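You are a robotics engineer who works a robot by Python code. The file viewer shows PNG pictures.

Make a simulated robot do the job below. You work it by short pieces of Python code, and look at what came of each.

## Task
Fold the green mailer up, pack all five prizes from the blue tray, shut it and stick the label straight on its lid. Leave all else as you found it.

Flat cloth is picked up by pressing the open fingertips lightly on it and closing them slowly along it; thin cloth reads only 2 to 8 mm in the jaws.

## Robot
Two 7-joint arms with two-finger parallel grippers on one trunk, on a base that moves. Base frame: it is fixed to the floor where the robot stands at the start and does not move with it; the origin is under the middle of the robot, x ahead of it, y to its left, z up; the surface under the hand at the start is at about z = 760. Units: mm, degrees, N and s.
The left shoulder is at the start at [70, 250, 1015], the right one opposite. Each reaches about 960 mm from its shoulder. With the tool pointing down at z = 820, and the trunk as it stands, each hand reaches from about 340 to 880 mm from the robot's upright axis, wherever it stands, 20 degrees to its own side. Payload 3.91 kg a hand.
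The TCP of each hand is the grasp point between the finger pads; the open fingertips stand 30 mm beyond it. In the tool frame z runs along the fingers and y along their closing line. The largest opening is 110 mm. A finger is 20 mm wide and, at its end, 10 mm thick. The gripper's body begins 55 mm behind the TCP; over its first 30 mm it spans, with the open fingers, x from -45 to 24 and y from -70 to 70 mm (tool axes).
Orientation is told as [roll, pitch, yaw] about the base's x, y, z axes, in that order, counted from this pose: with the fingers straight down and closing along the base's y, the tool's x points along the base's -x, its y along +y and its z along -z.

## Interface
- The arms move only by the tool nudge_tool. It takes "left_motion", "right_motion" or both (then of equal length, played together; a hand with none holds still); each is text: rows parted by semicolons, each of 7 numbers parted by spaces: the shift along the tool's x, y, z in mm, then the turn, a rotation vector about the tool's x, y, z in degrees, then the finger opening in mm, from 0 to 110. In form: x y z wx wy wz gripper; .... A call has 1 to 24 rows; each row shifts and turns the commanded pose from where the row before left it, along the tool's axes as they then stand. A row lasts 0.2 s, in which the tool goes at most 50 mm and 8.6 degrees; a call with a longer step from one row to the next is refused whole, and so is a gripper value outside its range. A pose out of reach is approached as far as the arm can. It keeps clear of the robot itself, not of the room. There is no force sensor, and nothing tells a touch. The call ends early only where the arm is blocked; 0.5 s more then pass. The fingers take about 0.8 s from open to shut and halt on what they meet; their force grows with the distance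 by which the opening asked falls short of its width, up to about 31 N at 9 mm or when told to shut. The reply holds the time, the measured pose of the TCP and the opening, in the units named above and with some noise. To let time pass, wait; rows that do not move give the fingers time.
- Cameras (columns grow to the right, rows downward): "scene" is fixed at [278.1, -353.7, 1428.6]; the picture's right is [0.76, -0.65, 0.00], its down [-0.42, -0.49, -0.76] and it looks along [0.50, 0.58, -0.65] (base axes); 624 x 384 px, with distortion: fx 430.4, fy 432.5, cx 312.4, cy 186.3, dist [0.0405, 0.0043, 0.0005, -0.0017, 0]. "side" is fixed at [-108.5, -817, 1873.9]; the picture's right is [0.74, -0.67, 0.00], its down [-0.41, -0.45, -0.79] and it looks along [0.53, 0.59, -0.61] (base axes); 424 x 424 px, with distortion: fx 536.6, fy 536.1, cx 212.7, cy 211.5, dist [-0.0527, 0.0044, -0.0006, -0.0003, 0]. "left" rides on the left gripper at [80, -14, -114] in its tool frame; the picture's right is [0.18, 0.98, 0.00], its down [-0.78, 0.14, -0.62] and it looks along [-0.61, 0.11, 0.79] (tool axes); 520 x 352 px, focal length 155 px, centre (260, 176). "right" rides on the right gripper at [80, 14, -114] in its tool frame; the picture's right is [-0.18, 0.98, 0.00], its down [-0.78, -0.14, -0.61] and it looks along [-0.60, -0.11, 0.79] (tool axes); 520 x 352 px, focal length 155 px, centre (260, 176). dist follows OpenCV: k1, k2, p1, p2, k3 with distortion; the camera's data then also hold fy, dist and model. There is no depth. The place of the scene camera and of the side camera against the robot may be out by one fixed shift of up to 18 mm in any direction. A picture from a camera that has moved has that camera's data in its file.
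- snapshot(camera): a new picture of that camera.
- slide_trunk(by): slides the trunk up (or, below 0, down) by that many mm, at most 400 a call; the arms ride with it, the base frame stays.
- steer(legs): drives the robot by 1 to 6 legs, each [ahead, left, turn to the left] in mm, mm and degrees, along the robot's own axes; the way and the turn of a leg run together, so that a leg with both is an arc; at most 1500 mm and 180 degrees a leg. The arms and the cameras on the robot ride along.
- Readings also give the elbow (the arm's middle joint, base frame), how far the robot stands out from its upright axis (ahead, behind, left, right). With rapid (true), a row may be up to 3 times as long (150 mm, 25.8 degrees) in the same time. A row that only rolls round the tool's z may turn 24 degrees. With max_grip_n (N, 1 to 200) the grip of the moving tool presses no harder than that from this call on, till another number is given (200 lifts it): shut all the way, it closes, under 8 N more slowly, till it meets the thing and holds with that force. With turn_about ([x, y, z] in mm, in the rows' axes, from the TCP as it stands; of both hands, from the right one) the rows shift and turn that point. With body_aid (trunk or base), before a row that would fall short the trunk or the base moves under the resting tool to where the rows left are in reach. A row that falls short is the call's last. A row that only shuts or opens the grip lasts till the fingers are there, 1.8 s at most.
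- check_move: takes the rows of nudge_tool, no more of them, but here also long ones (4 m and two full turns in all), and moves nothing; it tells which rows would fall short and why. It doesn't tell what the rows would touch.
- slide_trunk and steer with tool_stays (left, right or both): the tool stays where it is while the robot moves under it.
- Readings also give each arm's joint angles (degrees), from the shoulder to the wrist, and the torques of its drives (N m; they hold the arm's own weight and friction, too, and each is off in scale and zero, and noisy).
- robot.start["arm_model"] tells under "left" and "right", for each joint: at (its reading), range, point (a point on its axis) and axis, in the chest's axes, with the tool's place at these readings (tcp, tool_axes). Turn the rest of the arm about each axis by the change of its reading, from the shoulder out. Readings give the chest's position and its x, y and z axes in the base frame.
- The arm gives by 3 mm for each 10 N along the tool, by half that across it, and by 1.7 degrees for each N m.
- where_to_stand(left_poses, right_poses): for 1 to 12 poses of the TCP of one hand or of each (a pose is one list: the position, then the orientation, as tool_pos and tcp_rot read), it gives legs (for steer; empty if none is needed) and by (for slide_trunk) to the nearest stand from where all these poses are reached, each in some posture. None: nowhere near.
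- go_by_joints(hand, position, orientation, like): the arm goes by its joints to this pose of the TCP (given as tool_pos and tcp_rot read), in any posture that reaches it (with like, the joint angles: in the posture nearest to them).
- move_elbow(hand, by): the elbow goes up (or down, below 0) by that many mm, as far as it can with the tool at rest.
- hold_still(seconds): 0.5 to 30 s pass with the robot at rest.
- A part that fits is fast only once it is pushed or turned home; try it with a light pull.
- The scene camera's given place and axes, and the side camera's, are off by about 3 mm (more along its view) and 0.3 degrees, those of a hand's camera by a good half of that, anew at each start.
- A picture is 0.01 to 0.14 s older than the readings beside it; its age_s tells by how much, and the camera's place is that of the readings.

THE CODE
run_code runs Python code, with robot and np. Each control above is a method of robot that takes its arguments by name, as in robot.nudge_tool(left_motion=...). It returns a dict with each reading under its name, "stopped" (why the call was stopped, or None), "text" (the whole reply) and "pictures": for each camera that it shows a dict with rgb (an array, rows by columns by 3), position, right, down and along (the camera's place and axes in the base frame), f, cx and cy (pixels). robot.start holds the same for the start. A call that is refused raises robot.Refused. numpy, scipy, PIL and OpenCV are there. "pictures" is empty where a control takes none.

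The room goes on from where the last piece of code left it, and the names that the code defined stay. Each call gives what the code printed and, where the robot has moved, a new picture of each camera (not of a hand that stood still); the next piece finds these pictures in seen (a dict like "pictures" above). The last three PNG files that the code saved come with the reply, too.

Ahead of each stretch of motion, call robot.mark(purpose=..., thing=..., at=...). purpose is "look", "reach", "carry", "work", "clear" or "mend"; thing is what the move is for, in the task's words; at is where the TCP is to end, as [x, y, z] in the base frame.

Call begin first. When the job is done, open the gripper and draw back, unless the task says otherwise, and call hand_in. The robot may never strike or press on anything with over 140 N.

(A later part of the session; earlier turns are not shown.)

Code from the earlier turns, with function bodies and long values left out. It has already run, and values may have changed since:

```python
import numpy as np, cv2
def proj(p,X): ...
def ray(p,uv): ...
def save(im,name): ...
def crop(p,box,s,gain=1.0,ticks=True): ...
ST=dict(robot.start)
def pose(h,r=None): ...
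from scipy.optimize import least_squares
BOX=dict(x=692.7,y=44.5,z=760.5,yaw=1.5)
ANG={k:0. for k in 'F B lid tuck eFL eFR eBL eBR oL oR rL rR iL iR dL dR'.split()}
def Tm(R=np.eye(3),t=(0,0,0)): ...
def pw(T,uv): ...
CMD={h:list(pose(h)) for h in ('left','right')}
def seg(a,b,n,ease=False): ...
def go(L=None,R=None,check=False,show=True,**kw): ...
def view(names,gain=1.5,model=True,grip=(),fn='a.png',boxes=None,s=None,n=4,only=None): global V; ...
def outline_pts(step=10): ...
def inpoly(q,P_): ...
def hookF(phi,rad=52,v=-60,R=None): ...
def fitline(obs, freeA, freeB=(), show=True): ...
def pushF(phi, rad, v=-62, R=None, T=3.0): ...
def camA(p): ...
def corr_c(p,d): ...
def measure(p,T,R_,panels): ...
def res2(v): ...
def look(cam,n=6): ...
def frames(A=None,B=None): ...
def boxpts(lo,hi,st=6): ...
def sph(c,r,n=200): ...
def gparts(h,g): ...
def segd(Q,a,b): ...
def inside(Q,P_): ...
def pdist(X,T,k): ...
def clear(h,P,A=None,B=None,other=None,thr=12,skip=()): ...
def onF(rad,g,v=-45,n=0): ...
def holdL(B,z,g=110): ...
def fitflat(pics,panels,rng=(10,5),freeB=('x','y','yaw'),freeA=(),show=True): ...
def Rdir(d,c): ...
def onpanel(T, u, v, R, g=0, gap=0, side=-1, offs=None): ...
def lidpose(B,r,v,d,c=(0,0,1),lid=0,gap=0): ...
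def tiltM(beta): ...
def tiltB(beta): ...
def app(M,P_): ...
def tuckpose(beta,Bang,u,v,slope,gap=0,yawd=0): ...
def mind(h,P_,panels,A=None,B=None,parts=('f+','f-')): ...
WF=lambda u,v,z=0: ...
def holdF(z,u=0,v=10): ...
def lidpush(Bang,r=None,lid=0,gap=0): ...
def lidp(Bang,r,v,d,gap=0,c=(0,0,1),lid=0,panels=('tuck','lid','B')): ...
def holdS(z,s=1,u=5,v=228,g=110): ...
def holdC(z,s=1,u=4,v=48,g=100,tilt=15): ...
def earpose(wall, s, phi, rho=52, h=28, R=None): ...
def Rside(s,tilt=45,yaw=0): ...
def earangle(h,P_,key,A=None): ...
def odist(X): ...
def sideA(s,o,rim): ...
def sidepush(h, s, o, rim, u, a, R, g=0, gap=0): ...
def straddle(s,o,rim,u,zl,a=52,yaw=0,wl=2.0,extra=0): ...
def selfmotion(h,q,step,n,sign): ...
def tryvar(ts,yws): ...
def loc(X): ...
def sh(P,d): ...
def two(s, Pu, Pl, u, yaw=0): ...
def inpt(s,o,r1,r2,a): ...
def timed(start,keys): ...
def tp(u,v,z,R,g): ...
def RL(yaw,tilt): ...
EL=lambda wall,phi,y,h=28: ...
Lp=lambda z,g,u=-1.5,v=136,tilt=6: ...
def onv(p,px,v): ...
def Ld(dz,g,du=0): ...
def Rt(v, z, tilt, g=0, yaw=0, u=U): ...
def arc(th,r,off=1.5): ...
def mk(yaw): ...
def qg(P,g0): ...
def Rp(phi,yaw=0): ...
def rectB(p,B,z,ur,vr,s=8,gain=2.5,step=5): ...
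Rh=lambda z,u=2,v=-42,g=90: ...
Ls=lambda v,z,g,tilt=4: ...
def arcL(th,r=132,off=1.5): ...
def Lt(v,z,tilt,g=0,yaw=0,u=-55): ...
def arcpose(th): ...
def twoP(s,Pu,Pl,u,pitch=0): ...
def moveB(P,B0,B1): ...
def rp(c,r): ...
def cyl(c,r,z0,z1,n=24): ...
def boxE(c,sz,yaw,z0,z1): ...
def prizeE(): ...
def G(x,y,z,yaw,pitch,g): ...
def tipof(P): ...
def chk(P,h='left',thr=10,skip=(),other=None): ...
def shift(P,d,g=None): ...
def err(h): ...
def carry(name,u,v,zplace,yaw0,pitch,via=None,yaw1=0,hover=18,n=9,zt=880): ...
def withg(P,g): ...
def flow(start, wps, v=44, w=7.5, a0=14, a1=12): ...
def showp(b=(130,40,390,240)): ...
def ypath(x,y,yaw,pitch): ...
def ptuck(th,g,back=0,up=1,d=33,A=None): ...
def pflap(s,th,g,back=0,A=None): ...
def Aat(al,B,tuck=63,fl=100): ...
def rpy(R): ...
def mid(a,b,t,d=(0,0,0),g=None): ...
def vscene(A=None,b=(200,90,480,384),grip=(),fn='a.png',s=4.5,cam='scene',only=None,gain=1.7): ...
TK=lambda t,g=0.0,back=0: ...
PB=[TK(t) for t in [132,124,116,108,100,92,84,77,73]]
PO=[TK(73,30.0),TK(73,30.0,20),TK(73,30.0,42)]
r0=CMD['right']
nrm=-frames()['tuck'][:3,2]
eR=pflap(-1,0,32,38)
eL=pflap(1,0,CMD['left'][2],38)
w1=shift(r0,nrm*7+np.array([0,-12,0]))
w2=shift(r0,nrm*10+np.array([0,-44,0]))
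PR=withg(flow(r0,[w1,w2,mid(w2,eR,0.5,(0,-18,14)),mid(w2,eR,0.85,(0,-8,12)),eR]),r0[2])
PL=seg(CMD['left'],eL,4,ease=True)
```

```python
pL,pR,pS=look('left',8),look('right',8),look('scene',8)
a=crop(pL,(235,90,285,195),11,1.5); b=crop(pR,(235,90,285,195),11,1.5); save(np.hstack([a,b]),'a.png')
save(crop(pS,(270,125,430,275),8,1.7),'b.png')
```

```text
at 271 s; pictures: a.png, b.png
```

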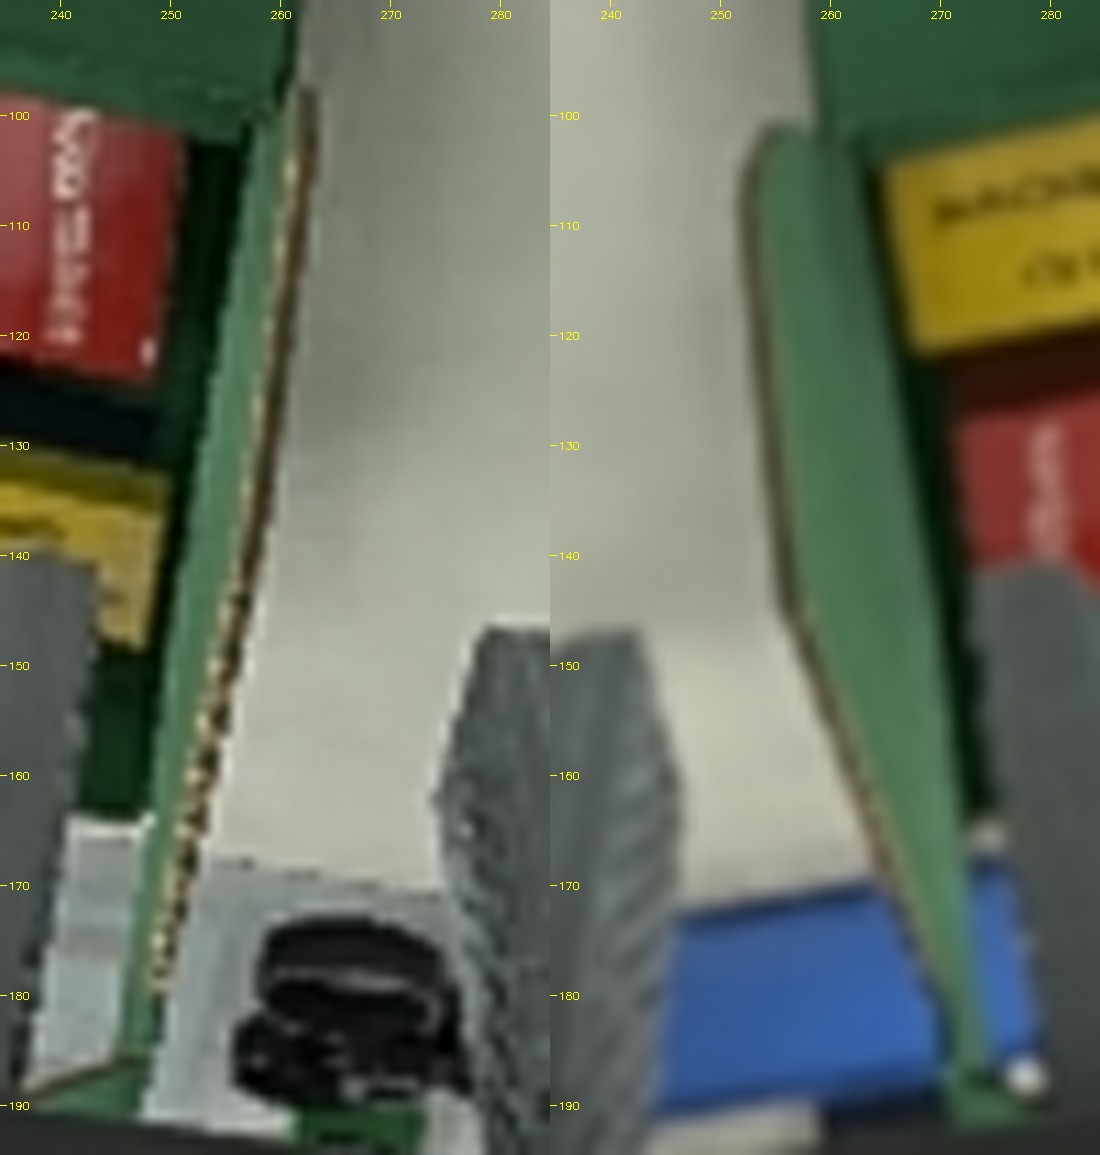

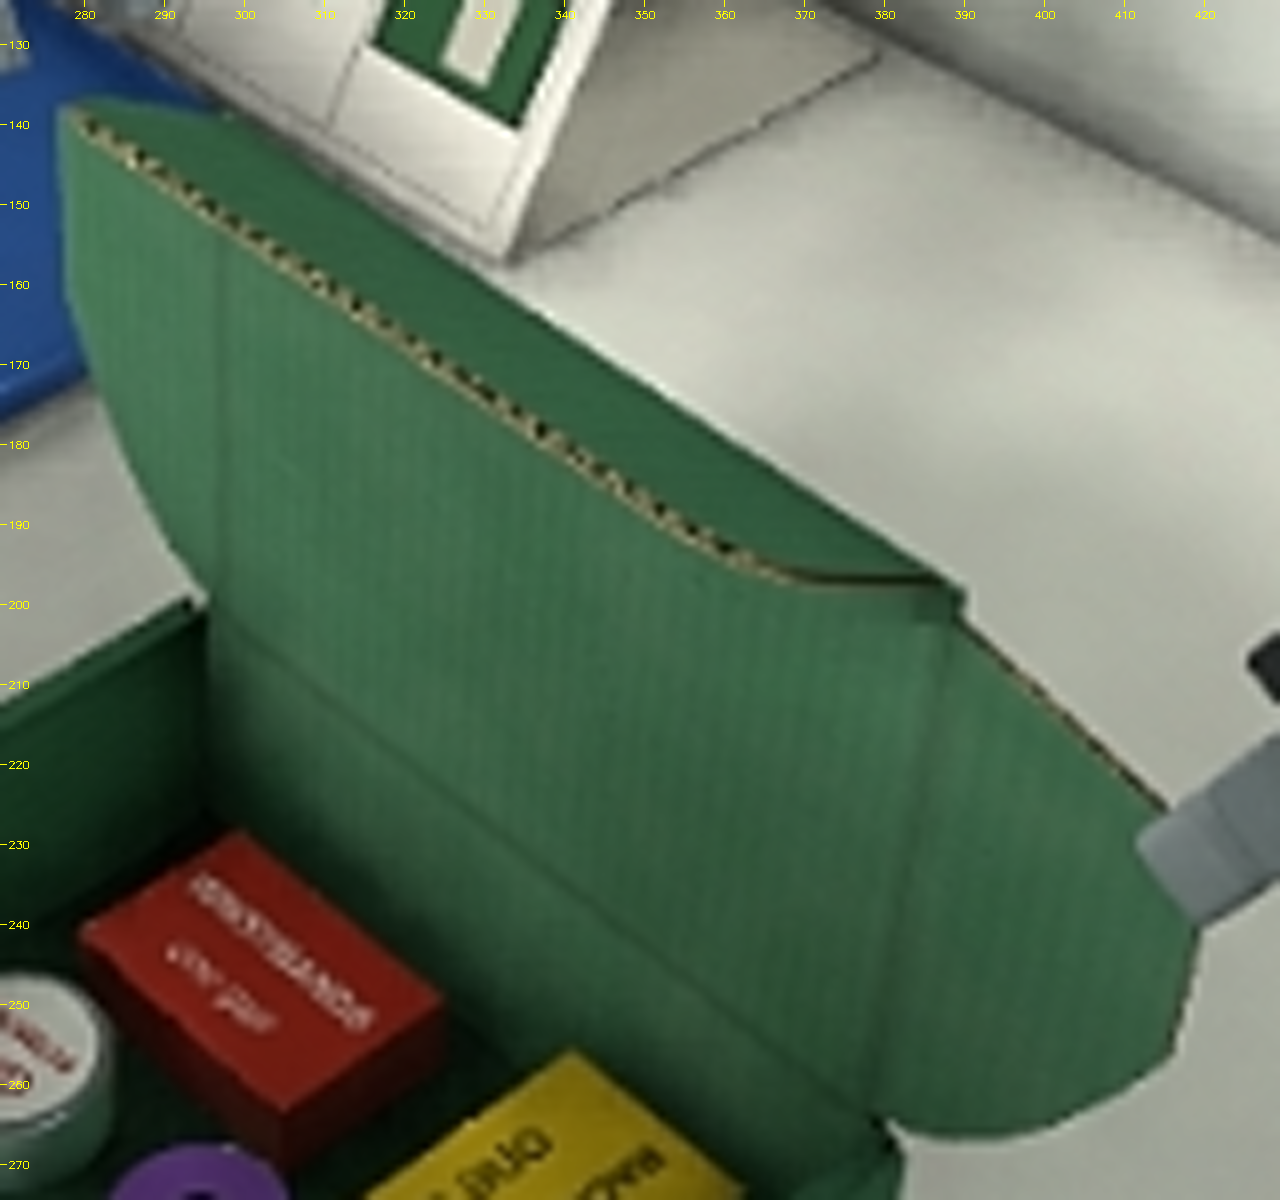

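```python
def fitmix(pts,lines,freeB=(),freeA=(),show=True,pri=0.02):
    def f(v):
        B=dict(BOX);A=dict(ANG)
        for k,x in zip(freeB,v): B[k]=x
        for k,x in zip(freeA,v[len(freeB):]): A[k]=x
        T=frames(A,B); r=[]
        for p,k,uv,px in pts: r+=list(proj(p,pw(T[k],uv))-np.array(px))
        for p,k,a,b,px in lines:
            A_=pw(T[k],a);B_=pw(T[k],b); n=np.cross(A_-p['position'],B_-p['position']); n/=np.linalg.norm(n); r.append(n@ray(p,px)*p['f'])
        return np.r_[r,(v-v0)*pri]
    v0=np.array([BOX.get(k,0) for k in freeB]+[ANG[k] for k in freeA],float)
    s=least_squares(f,v0,loss='soft_l1')
    for k,x in zip(freeB,s.x): BOX[k]=float(x)
    for k,x in zip(freeA,s.x[len(freeB):]): ANG[k]=float(x)
    if show: print({k:round(BOX[k],1) for k in freeB},{k:round(ANG[k],1) for k in freeA},s.fun[:len(s.fun)-len(v0)].round(1))
m=-1.5
pts=[(pL,'dL',(276,176,m),(256.8,140.5)),(pR,'dR',(276,-176,m),(256.0,144)),
     (pL,'oL',(-79.5,123,-3),(179.3,53.6)),(pL,'oL',(79.5,123,-3),(263.8,73.8)),(pR,'oR',(-79.5,-123,-3),(339.6,56)),(pR,'oR',(79.5,-123,-3),(256.5,75.5))]
lines=[(pL,'dL',(276,176,m),(298,113,m),(249.6,175)),(pR,'dR',(276,-176,m),(298,-113,m),(265.6,170)),(pL,'dL',(222,176,m),(276,176,m),(260.2,120)),(pR,'dR',(222,-176,m),(276,-176,m),(253.4,120)),
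 (pS,'lid',(160,113,0),(290,113,0),(297,160)),(pS,'lid',(160,113,0),(290,113,0),(297,190)),(pS,'lid',(160,-113,0),(290,-113,0),(386,215)),(pS,'lid',(160,-113,0),(290,-113,0),(380,255)),
 (pS,'lid',(152,-100,0),(152,100,0),(320,218.8)),(pS,'lid',(152,-100,0),(152,100,0),(360,248.5)),
 (pS,'tuck',(371,-90,m),(371,90,m),(300,153.5)),(pS,'tuck',(371,-90,m),(371,90,m),(350,186.7))]
fitmix(pts,lines,('x','y','yaw'),('B','lid','tuck','dL','dR'))
vscene(fn='b.png',b=(270,125,430,275),s=8,only=['lid','tuck','dL','dR'])
```

```text
{'x': 612.1, 'y': 54.8, 'yaw': 0.5} {'B': 86.9, 'lid': 2.5, 'tuck': 59.7, 'dL': -0.3, 'dR': -6.1} [ 0.5 -3.1 -0.  -0.9 -0.3 -2.1  0.3 -1.8 -0.2 -1.2 -1.  -0.9 -0.1  0.3
 -0.3 -0.3  0.1 -0.5 -0.6 -0.3 -0.1  1.2 -0.3  0.3]
at 271 s; pictures: b.png
```

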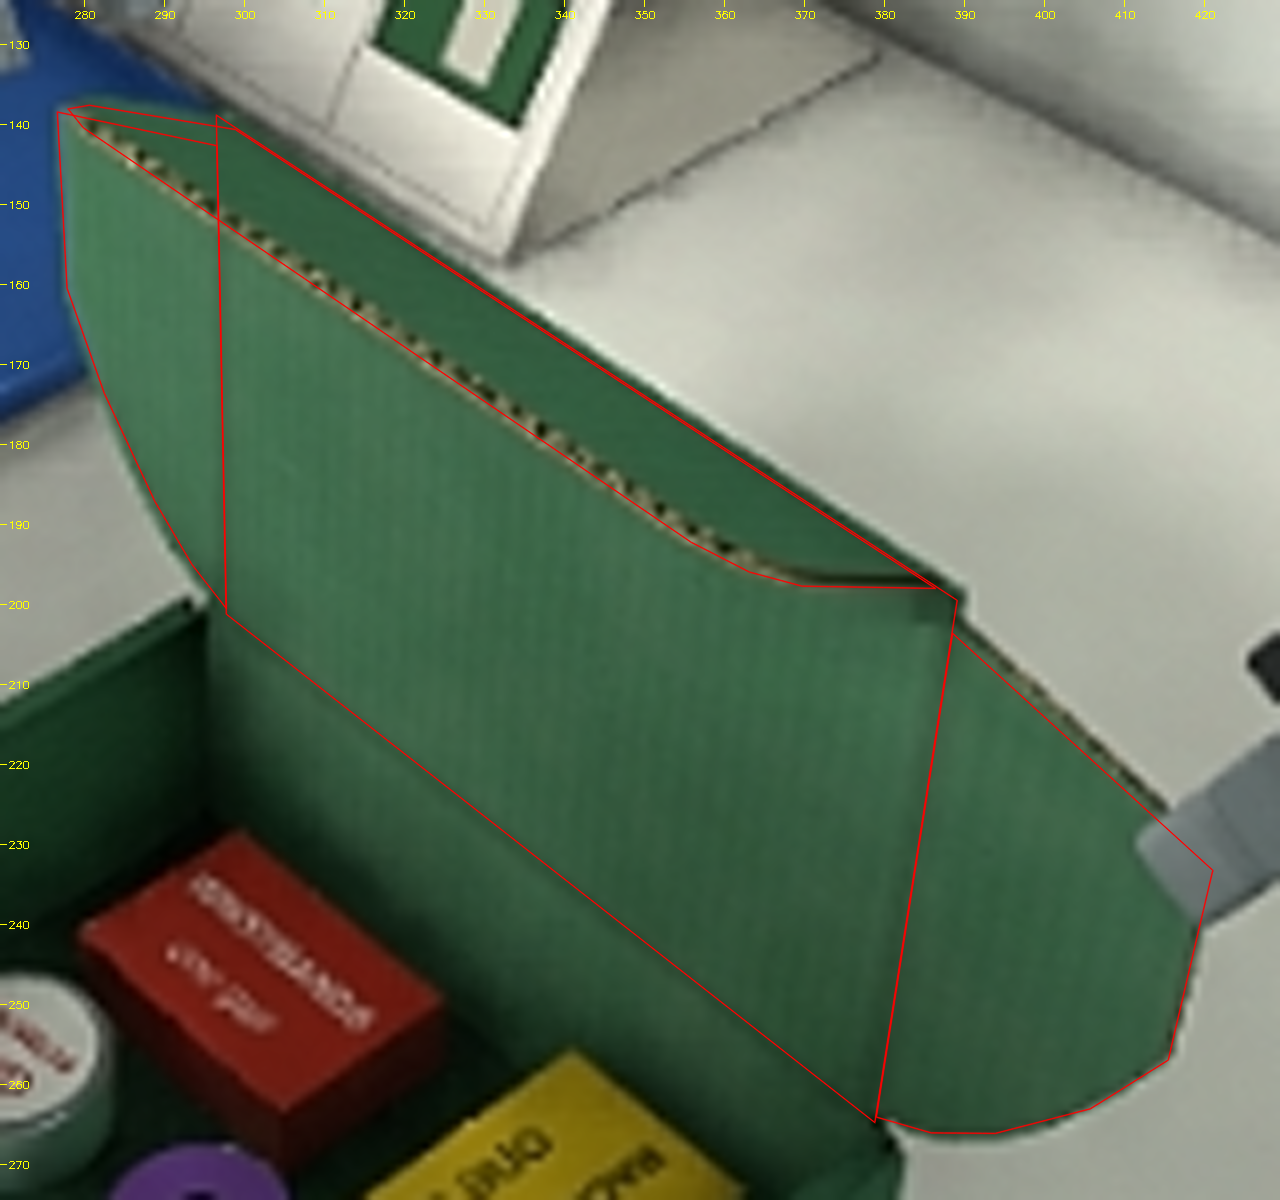

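```python
PSI=29; FT=(108,48)
for a in (90,36,33):
    A=Aat(a,89,60); print(a,clear('left',pflap(1,100,3,0,A),A,other=pflap(-1,100,3,0,A),skip=('dL',)))
gL=shift(pflap(1,ANG['dL'],CMD['left'][2]),-err('left')*np.array([1,1,0.5])); gR=shift(pflap(-1,-4,CMD['right'][2]),-err('right')*np.array([1,0.7,1]))
robot.mark(purpose='reach',thing='dust flaps of the mailer lid',at=gL[0].round().tolist())
PL=seg(CMD['left'],gL,2,ease=True)+[gL,[gL[0],gL[1],0.0]]; PR=seg(CMD['right'],gR,2,ease=True)+[gR,[gR[0],gR[1],0.0]]
go(L=PL,R=PR)
T=frames()
for h,n in (('left','dL'),('right','dR')): print((np.linalg.inv(T[n])@np.r_[tipof(pose(h)),1]).round(1))
view(['right','left'],boxes={'left':(130,30,390,210),'right':(130,30,390,210)},n=6)
vscene(fn='b.png',grip=('left','right'))
```

```text
90 body-tuck 6
36 f+-rL 12, f+-iL 12, body-tuck 6
33 f+-F 10, f+-eFL 10, f+-oL 9, f+-rL 6, f+-iL 6, body-tuck 6
t 273.0 stopped None
 l [696.6, 230.5, 970.2] [-0.9, -29.2, -89.3] g1.7 q[91, 52, -99, 90, 116, -65, -59] err [-0.1 -0.5  2.1] [-0.2  0.2  0. ]
 r [704.5, -119.6, 966.6] [1.2, -29.2, 94.4] g2.0 q[62, 30, -56, 87, 86, -87, -46] err [ 1.1 -2.1 -1.9] [0.1 0.5 0.5]
[261.3 160.3  -2.1   1. ]
[ 257.8 -160.9   -0.7    1. ]
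at 273 s; pictures: scene, right, left, side, a.png, b.png
```

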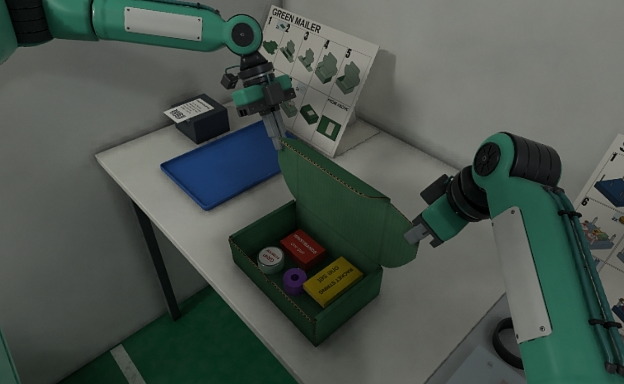

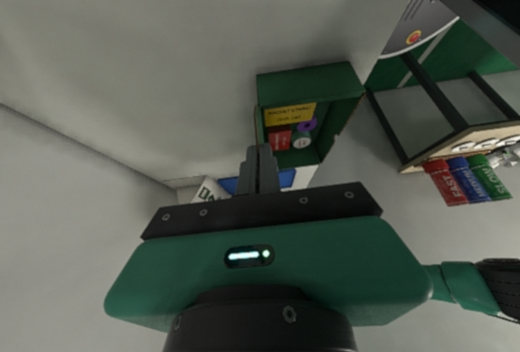

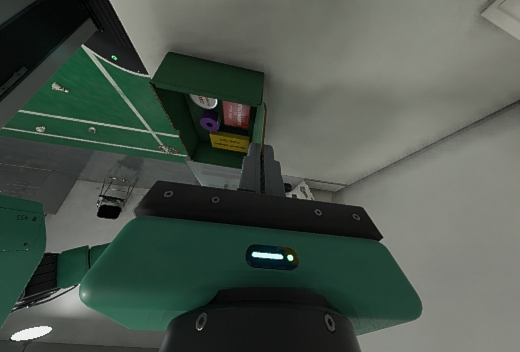

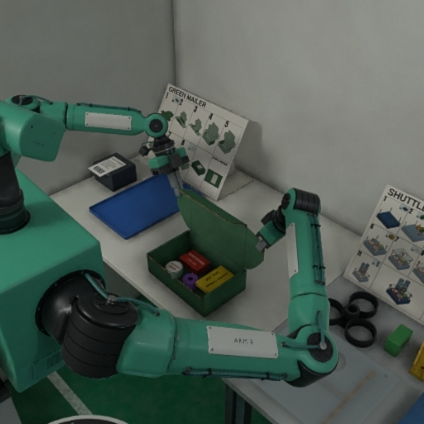

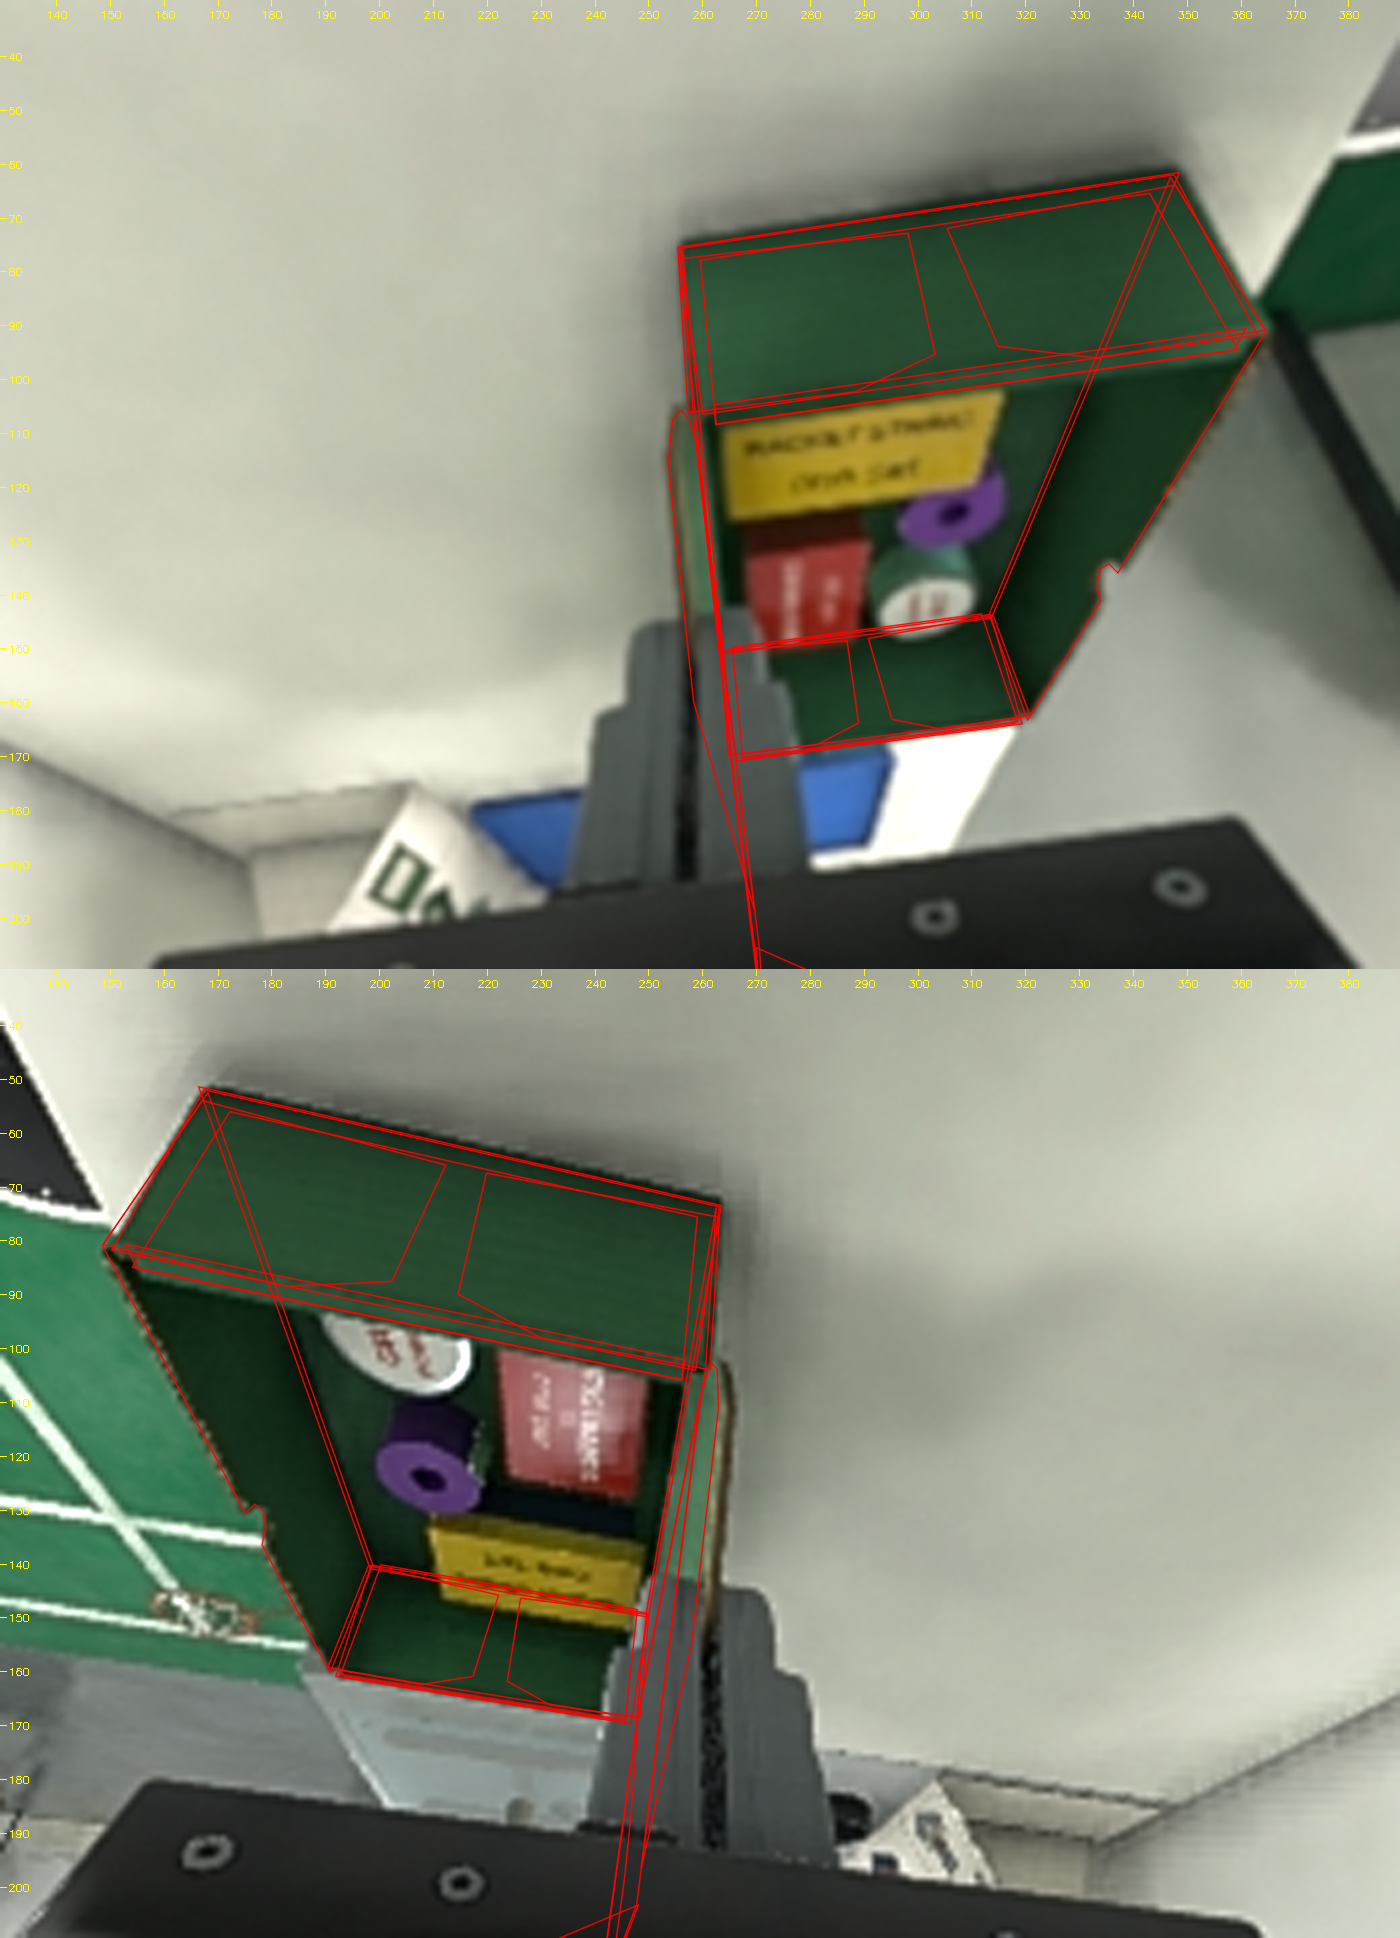

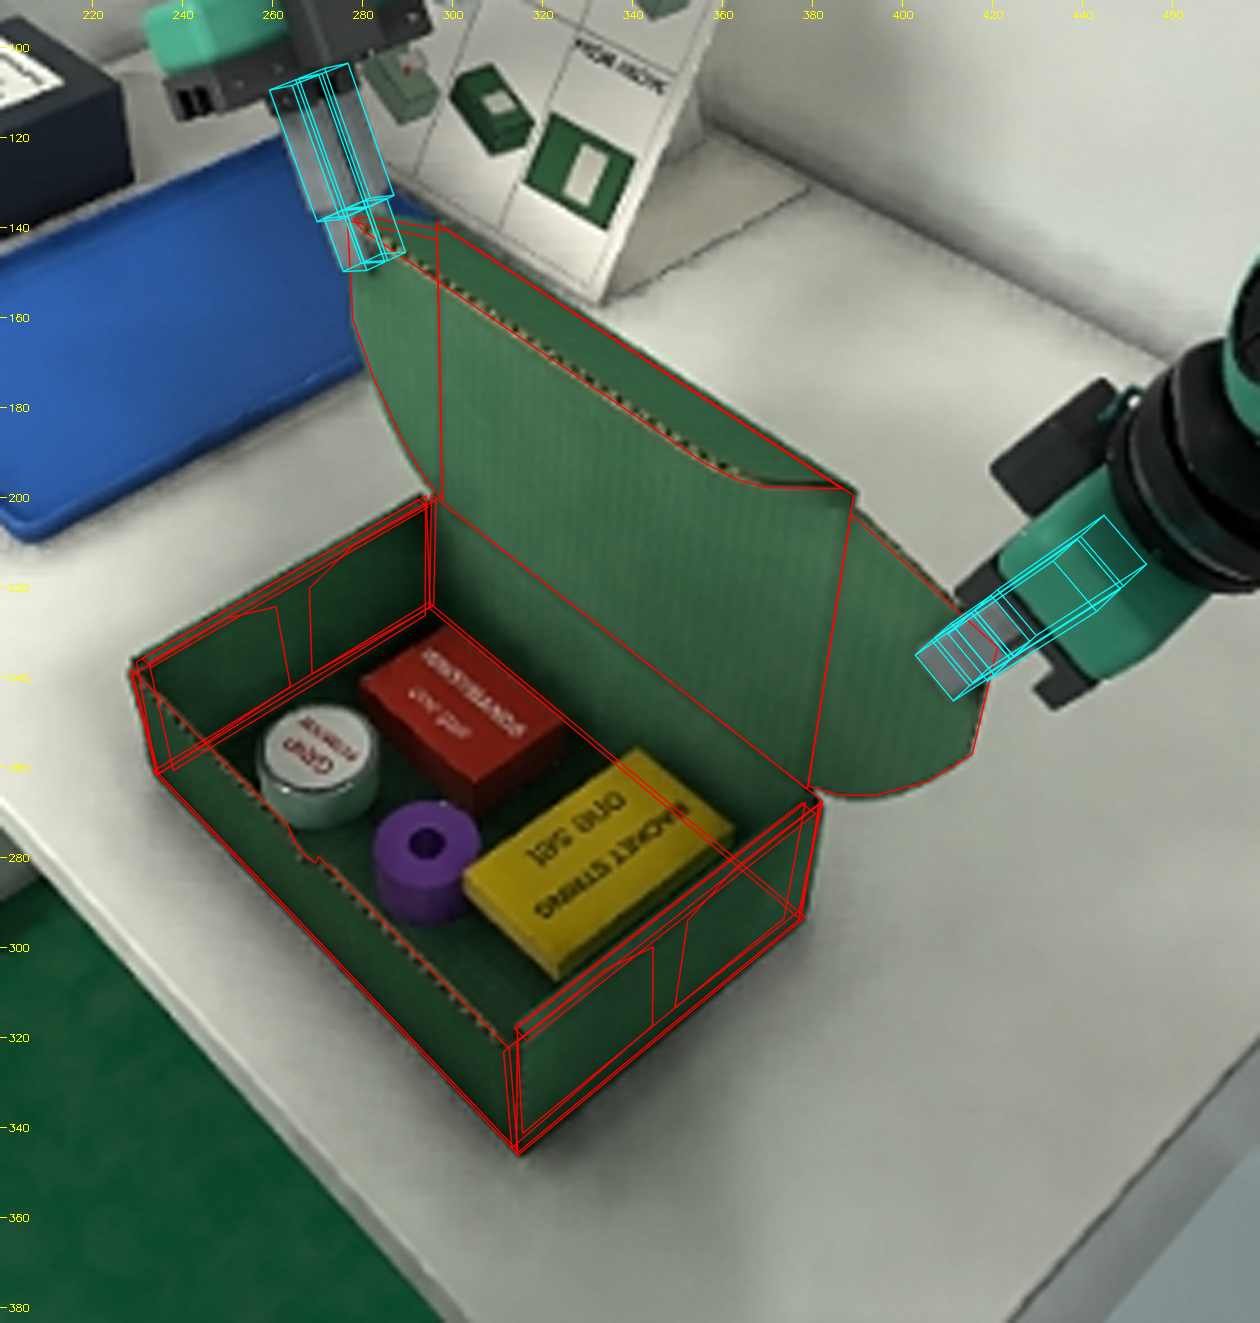

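```python
ANG['dR']=-4.5; ANG['dL']=-0.3
T=frames(); REL={}; EOFF={}
for h,n in (('left','dL'),('right','dR')):
    p,R_,g=pose(h); REL[h]=np.linalg.inv(T[n])@Tm(CMD[h][1],p); EOFF[h]=CMD[h][0]-p
def hflap(h,A,g=0.0,back=0,B=None):
    M=frames(A,B)['dL' if h=='left' else 'dR']@REL[h]
    return [M[:3,3]+EOFF[h]-M[:3,2]*back,M[:3,:3],g]
fr=np.cumsum([3.5,7]+[8.2]*11+[7,4]); fr/=fr[-1]
AS=[dict(ANG,dL=-0.3+100.3*t,dR=-4.5+104.5*t) for t in fr]
PL=[hflap('left',A) for A in AS]; PR=[hflap('right',A) for A in AS]
print([(i,c) for i,c in enumerate(clear('left',a,A,other=b,thr=10,skip=('dL',)) for a,b,A in zip(PL,PR,AS)) if c])
print([(i,c) for i,c in enumerate(clear('right',b,A,thr=10,skip=('dR',)) for a,b,A in zip(PL,PR,AS)) if c])
A2=[Aat(a,89,60) for a in (75,55,44,34)]
r=go(L=PL+[hflap('left',A) for A in A2],R=PR+[hflap('right',A) for A in A2],check=True)
```

```text
[(13, 'body-tuck 6'), (14, 'body-tuck 5')]
[(13, 'body-tuck 8'), (14, 'body-tuck 6')]
19 rows: every row is in reach
at 273 s; pictures: scene, side
```

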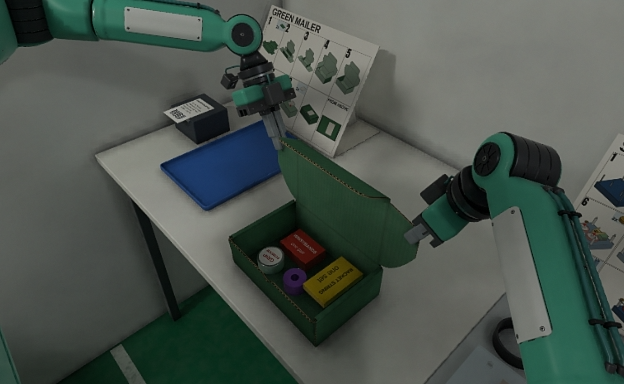

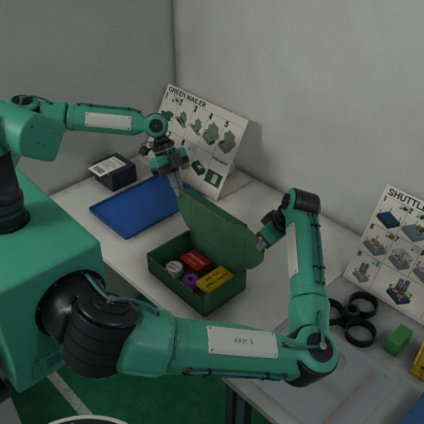

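```python
robot.mark(purpose='work',thing='fold the dust flaps of the mailer lid',at=PL[-1][0].round().tolist())
go(L=PL,R=PR); ANG.update(dL=100,dR=100)
print(ST['left_joint torques'],ST['right_joint torques'],ST['left_elbow'],ST['right_elbow'])
view(['right','left'],boxes={'left':(60,20,400,220),'right':(120,20,460,220)},n=6)
vscene(fn='b.png')
```

```text
t 276.6 stopped None
 l [634.8, 158.9, 972.1] [0.0, -28.6, 10.0] g1.8 q[97, 43, -106, 120, 59, -77, 93] err [-0.5  0.5  3.4] [-0.1 -0.2 -0.6]
 r [635.7, -46.1, 970.5] [0.0, -28.6, -9.6] g1.8 q[61, 17, -66, 110, 37, -109, 81] err [ 0.3 -0.3  1.3] [ 0.1 -0.2  0.4]
[22.04, 0.86, 8.5, -1.84, -0.52, -0.57, 0.5] [23.47, 2.74, 7.84, 3.55, -1.12, -0.81, 0.46] [437.7, 489.1, 1219.0] [472.7, -374.4, 1009.0]
at 277 s; pictures: scene, right, left, side, a.png, b.png
```

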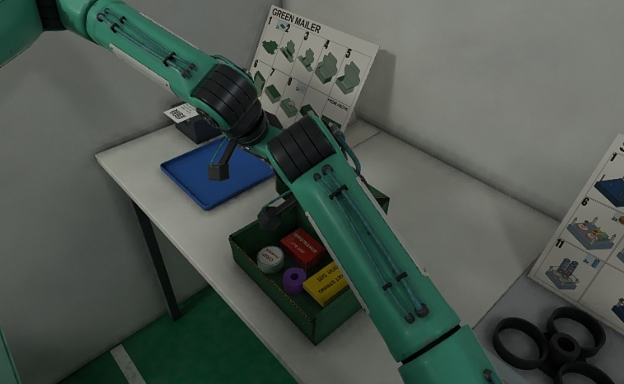

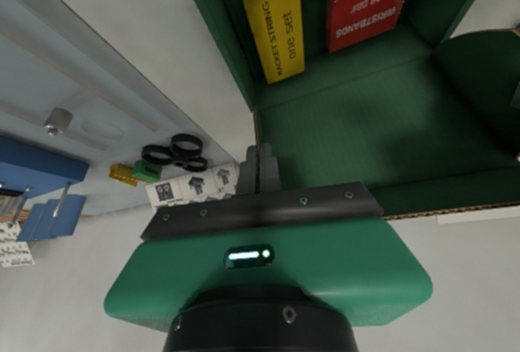

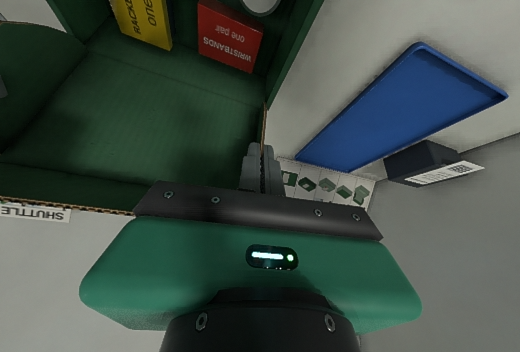

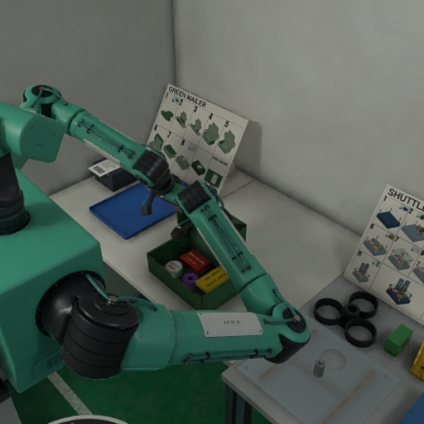

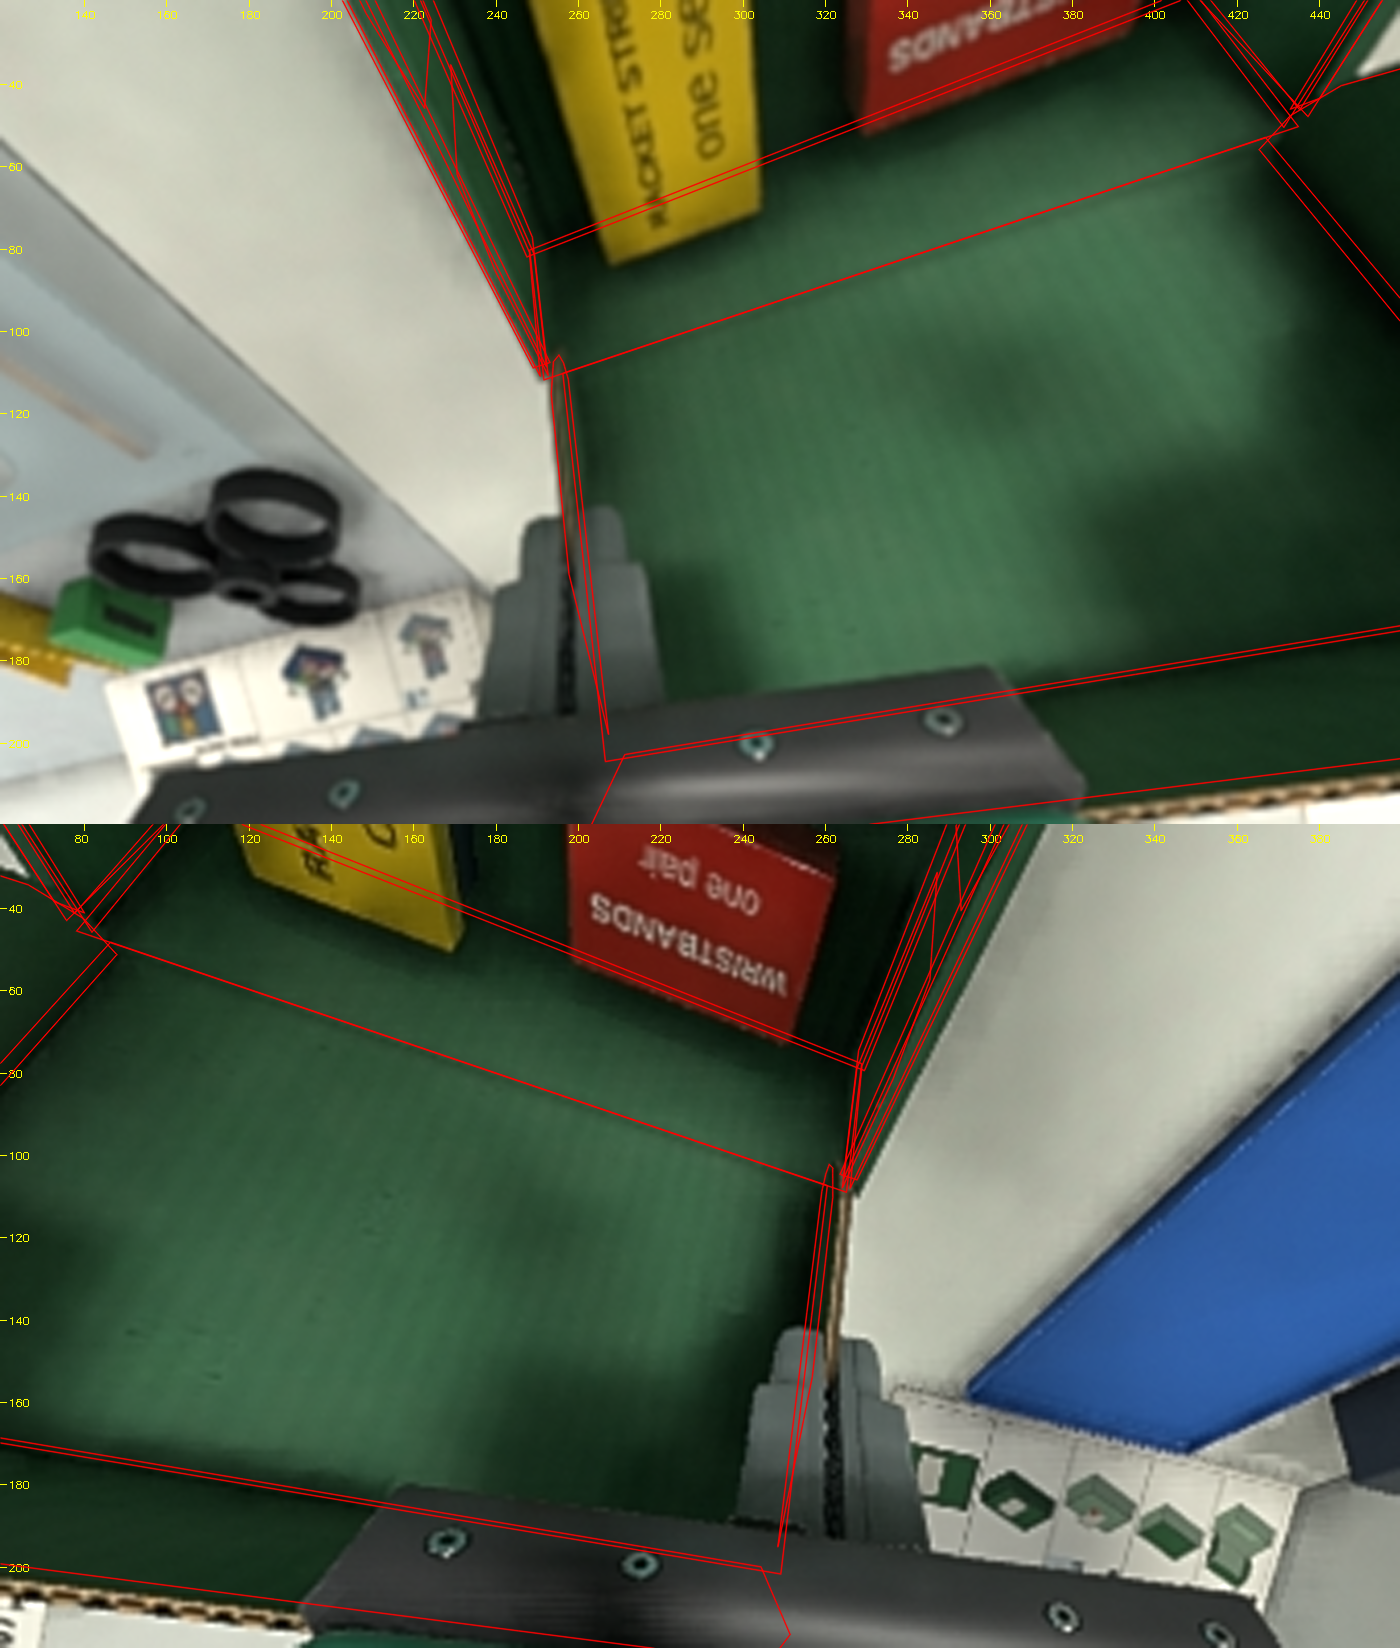

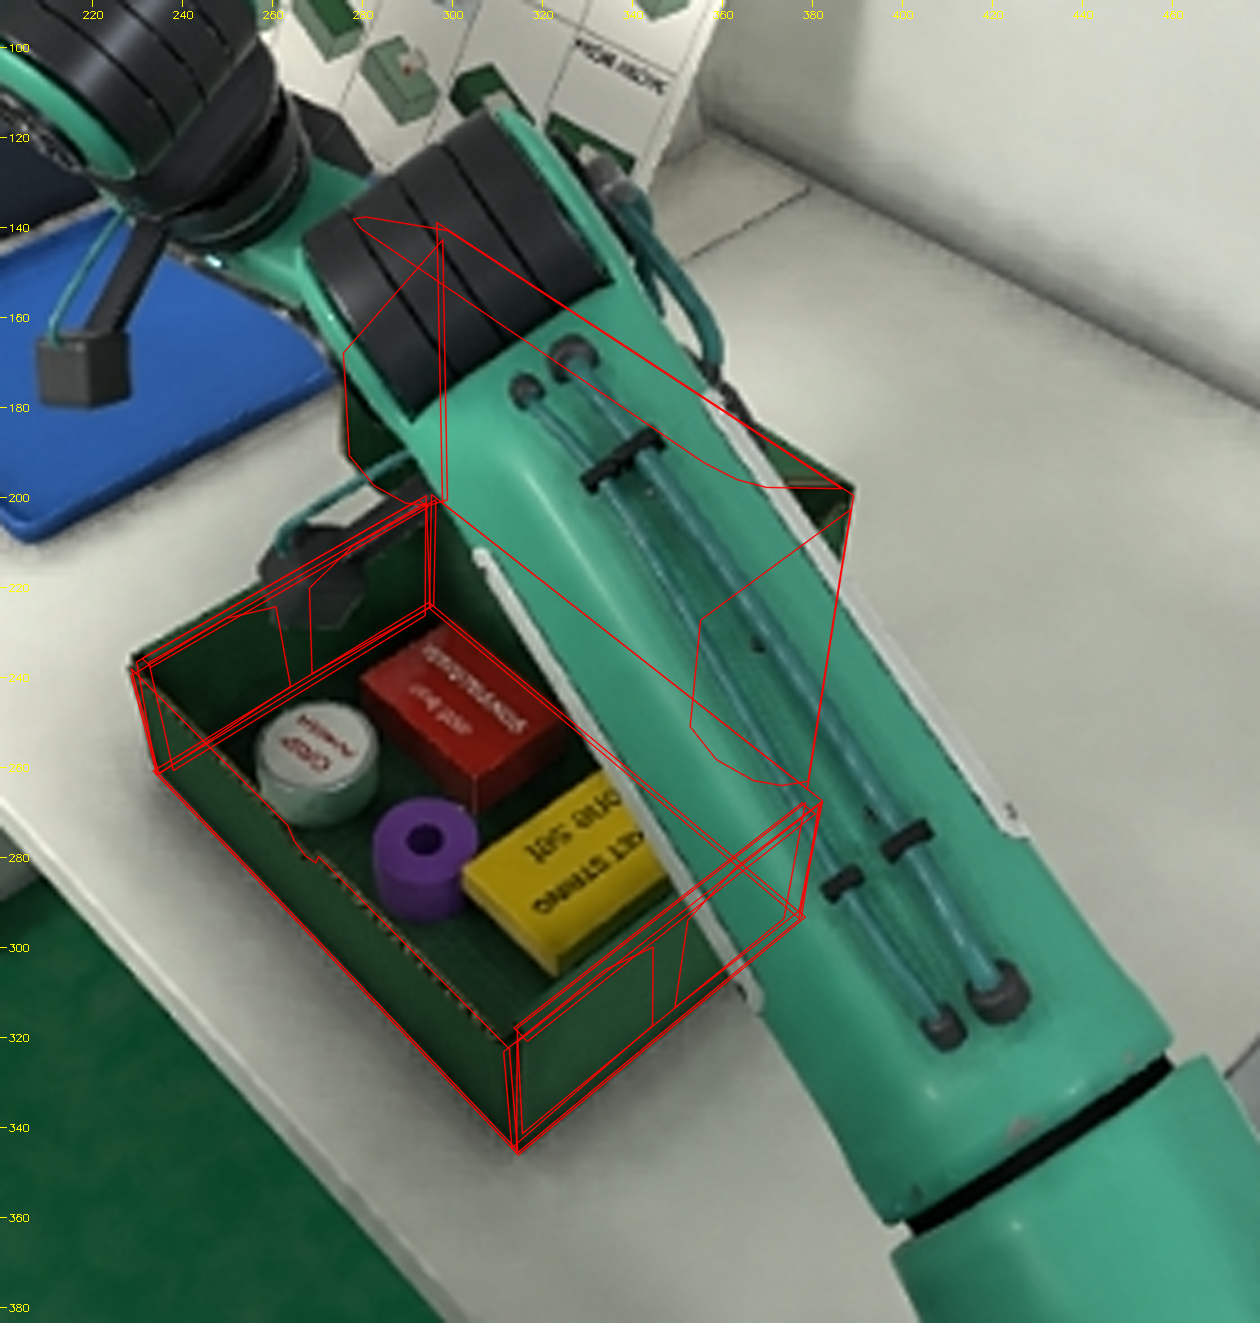

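```python
a0=180-ANG['B']-ANG['lid']; B0_=ANG['B']
def Asw(a): return dict(ANG,B=(Bv:=float(np.interp(a,[60,a0],[89.3,B0_]))),lid=180-a-Bv,dL=100,dR=100)
als=[88,83,77,71,65,60,56,54]
PL=[hflap('left',Asw(a)) for a in als]; PR=[hflap('right',Asw(a)) for a in als]
robot.mark(purpose='work',thing='swing the mailer lid shut with its dust flaps inside',at=PL[-1][0].round().tolist())
go(L=PL,R=PR); ANG.update(Asw(54))
print(ST['left_joint torques'],ST['right_joint torques'],ST['left_elbow'],ST['right_elbow'])
view(['right','left'],boxes={'left':(60,20,400,220),'right':(120,20,460,220)},n=6,model=False,gain=2)
vscene(fn='b.png')
```

```text
t 278.7 stopped None
 l [561.4, 157.2, 908.9] [-14.2, -64.3, 20.8] g1.8 q[81, 41, -123, 134, -4, -96, 123] err [-1.6 -0.6  2.5] [-0.2 -0.4 -0.7]
 r [565.7, -46.9, 906.3] [13.5, -64.0, -19.8] g2.0 q[56, 22, -94, 123, -10, -106, 100] err [ 0.3 -0.5 -0.9] [-0.3 -0.   0.4]
[18.29, 2.54, 5.38, 3.05, 0.06, -0.64, 0.49] [18.5, 1.35, 8.3, 6.41, -1.39, -1.1, 0.25] [443.5, 480.0, 1127.7] [441.5, -401.0, 975.6]
at 279 s; pictures: scene, right, left, side, a.png, b.png
```

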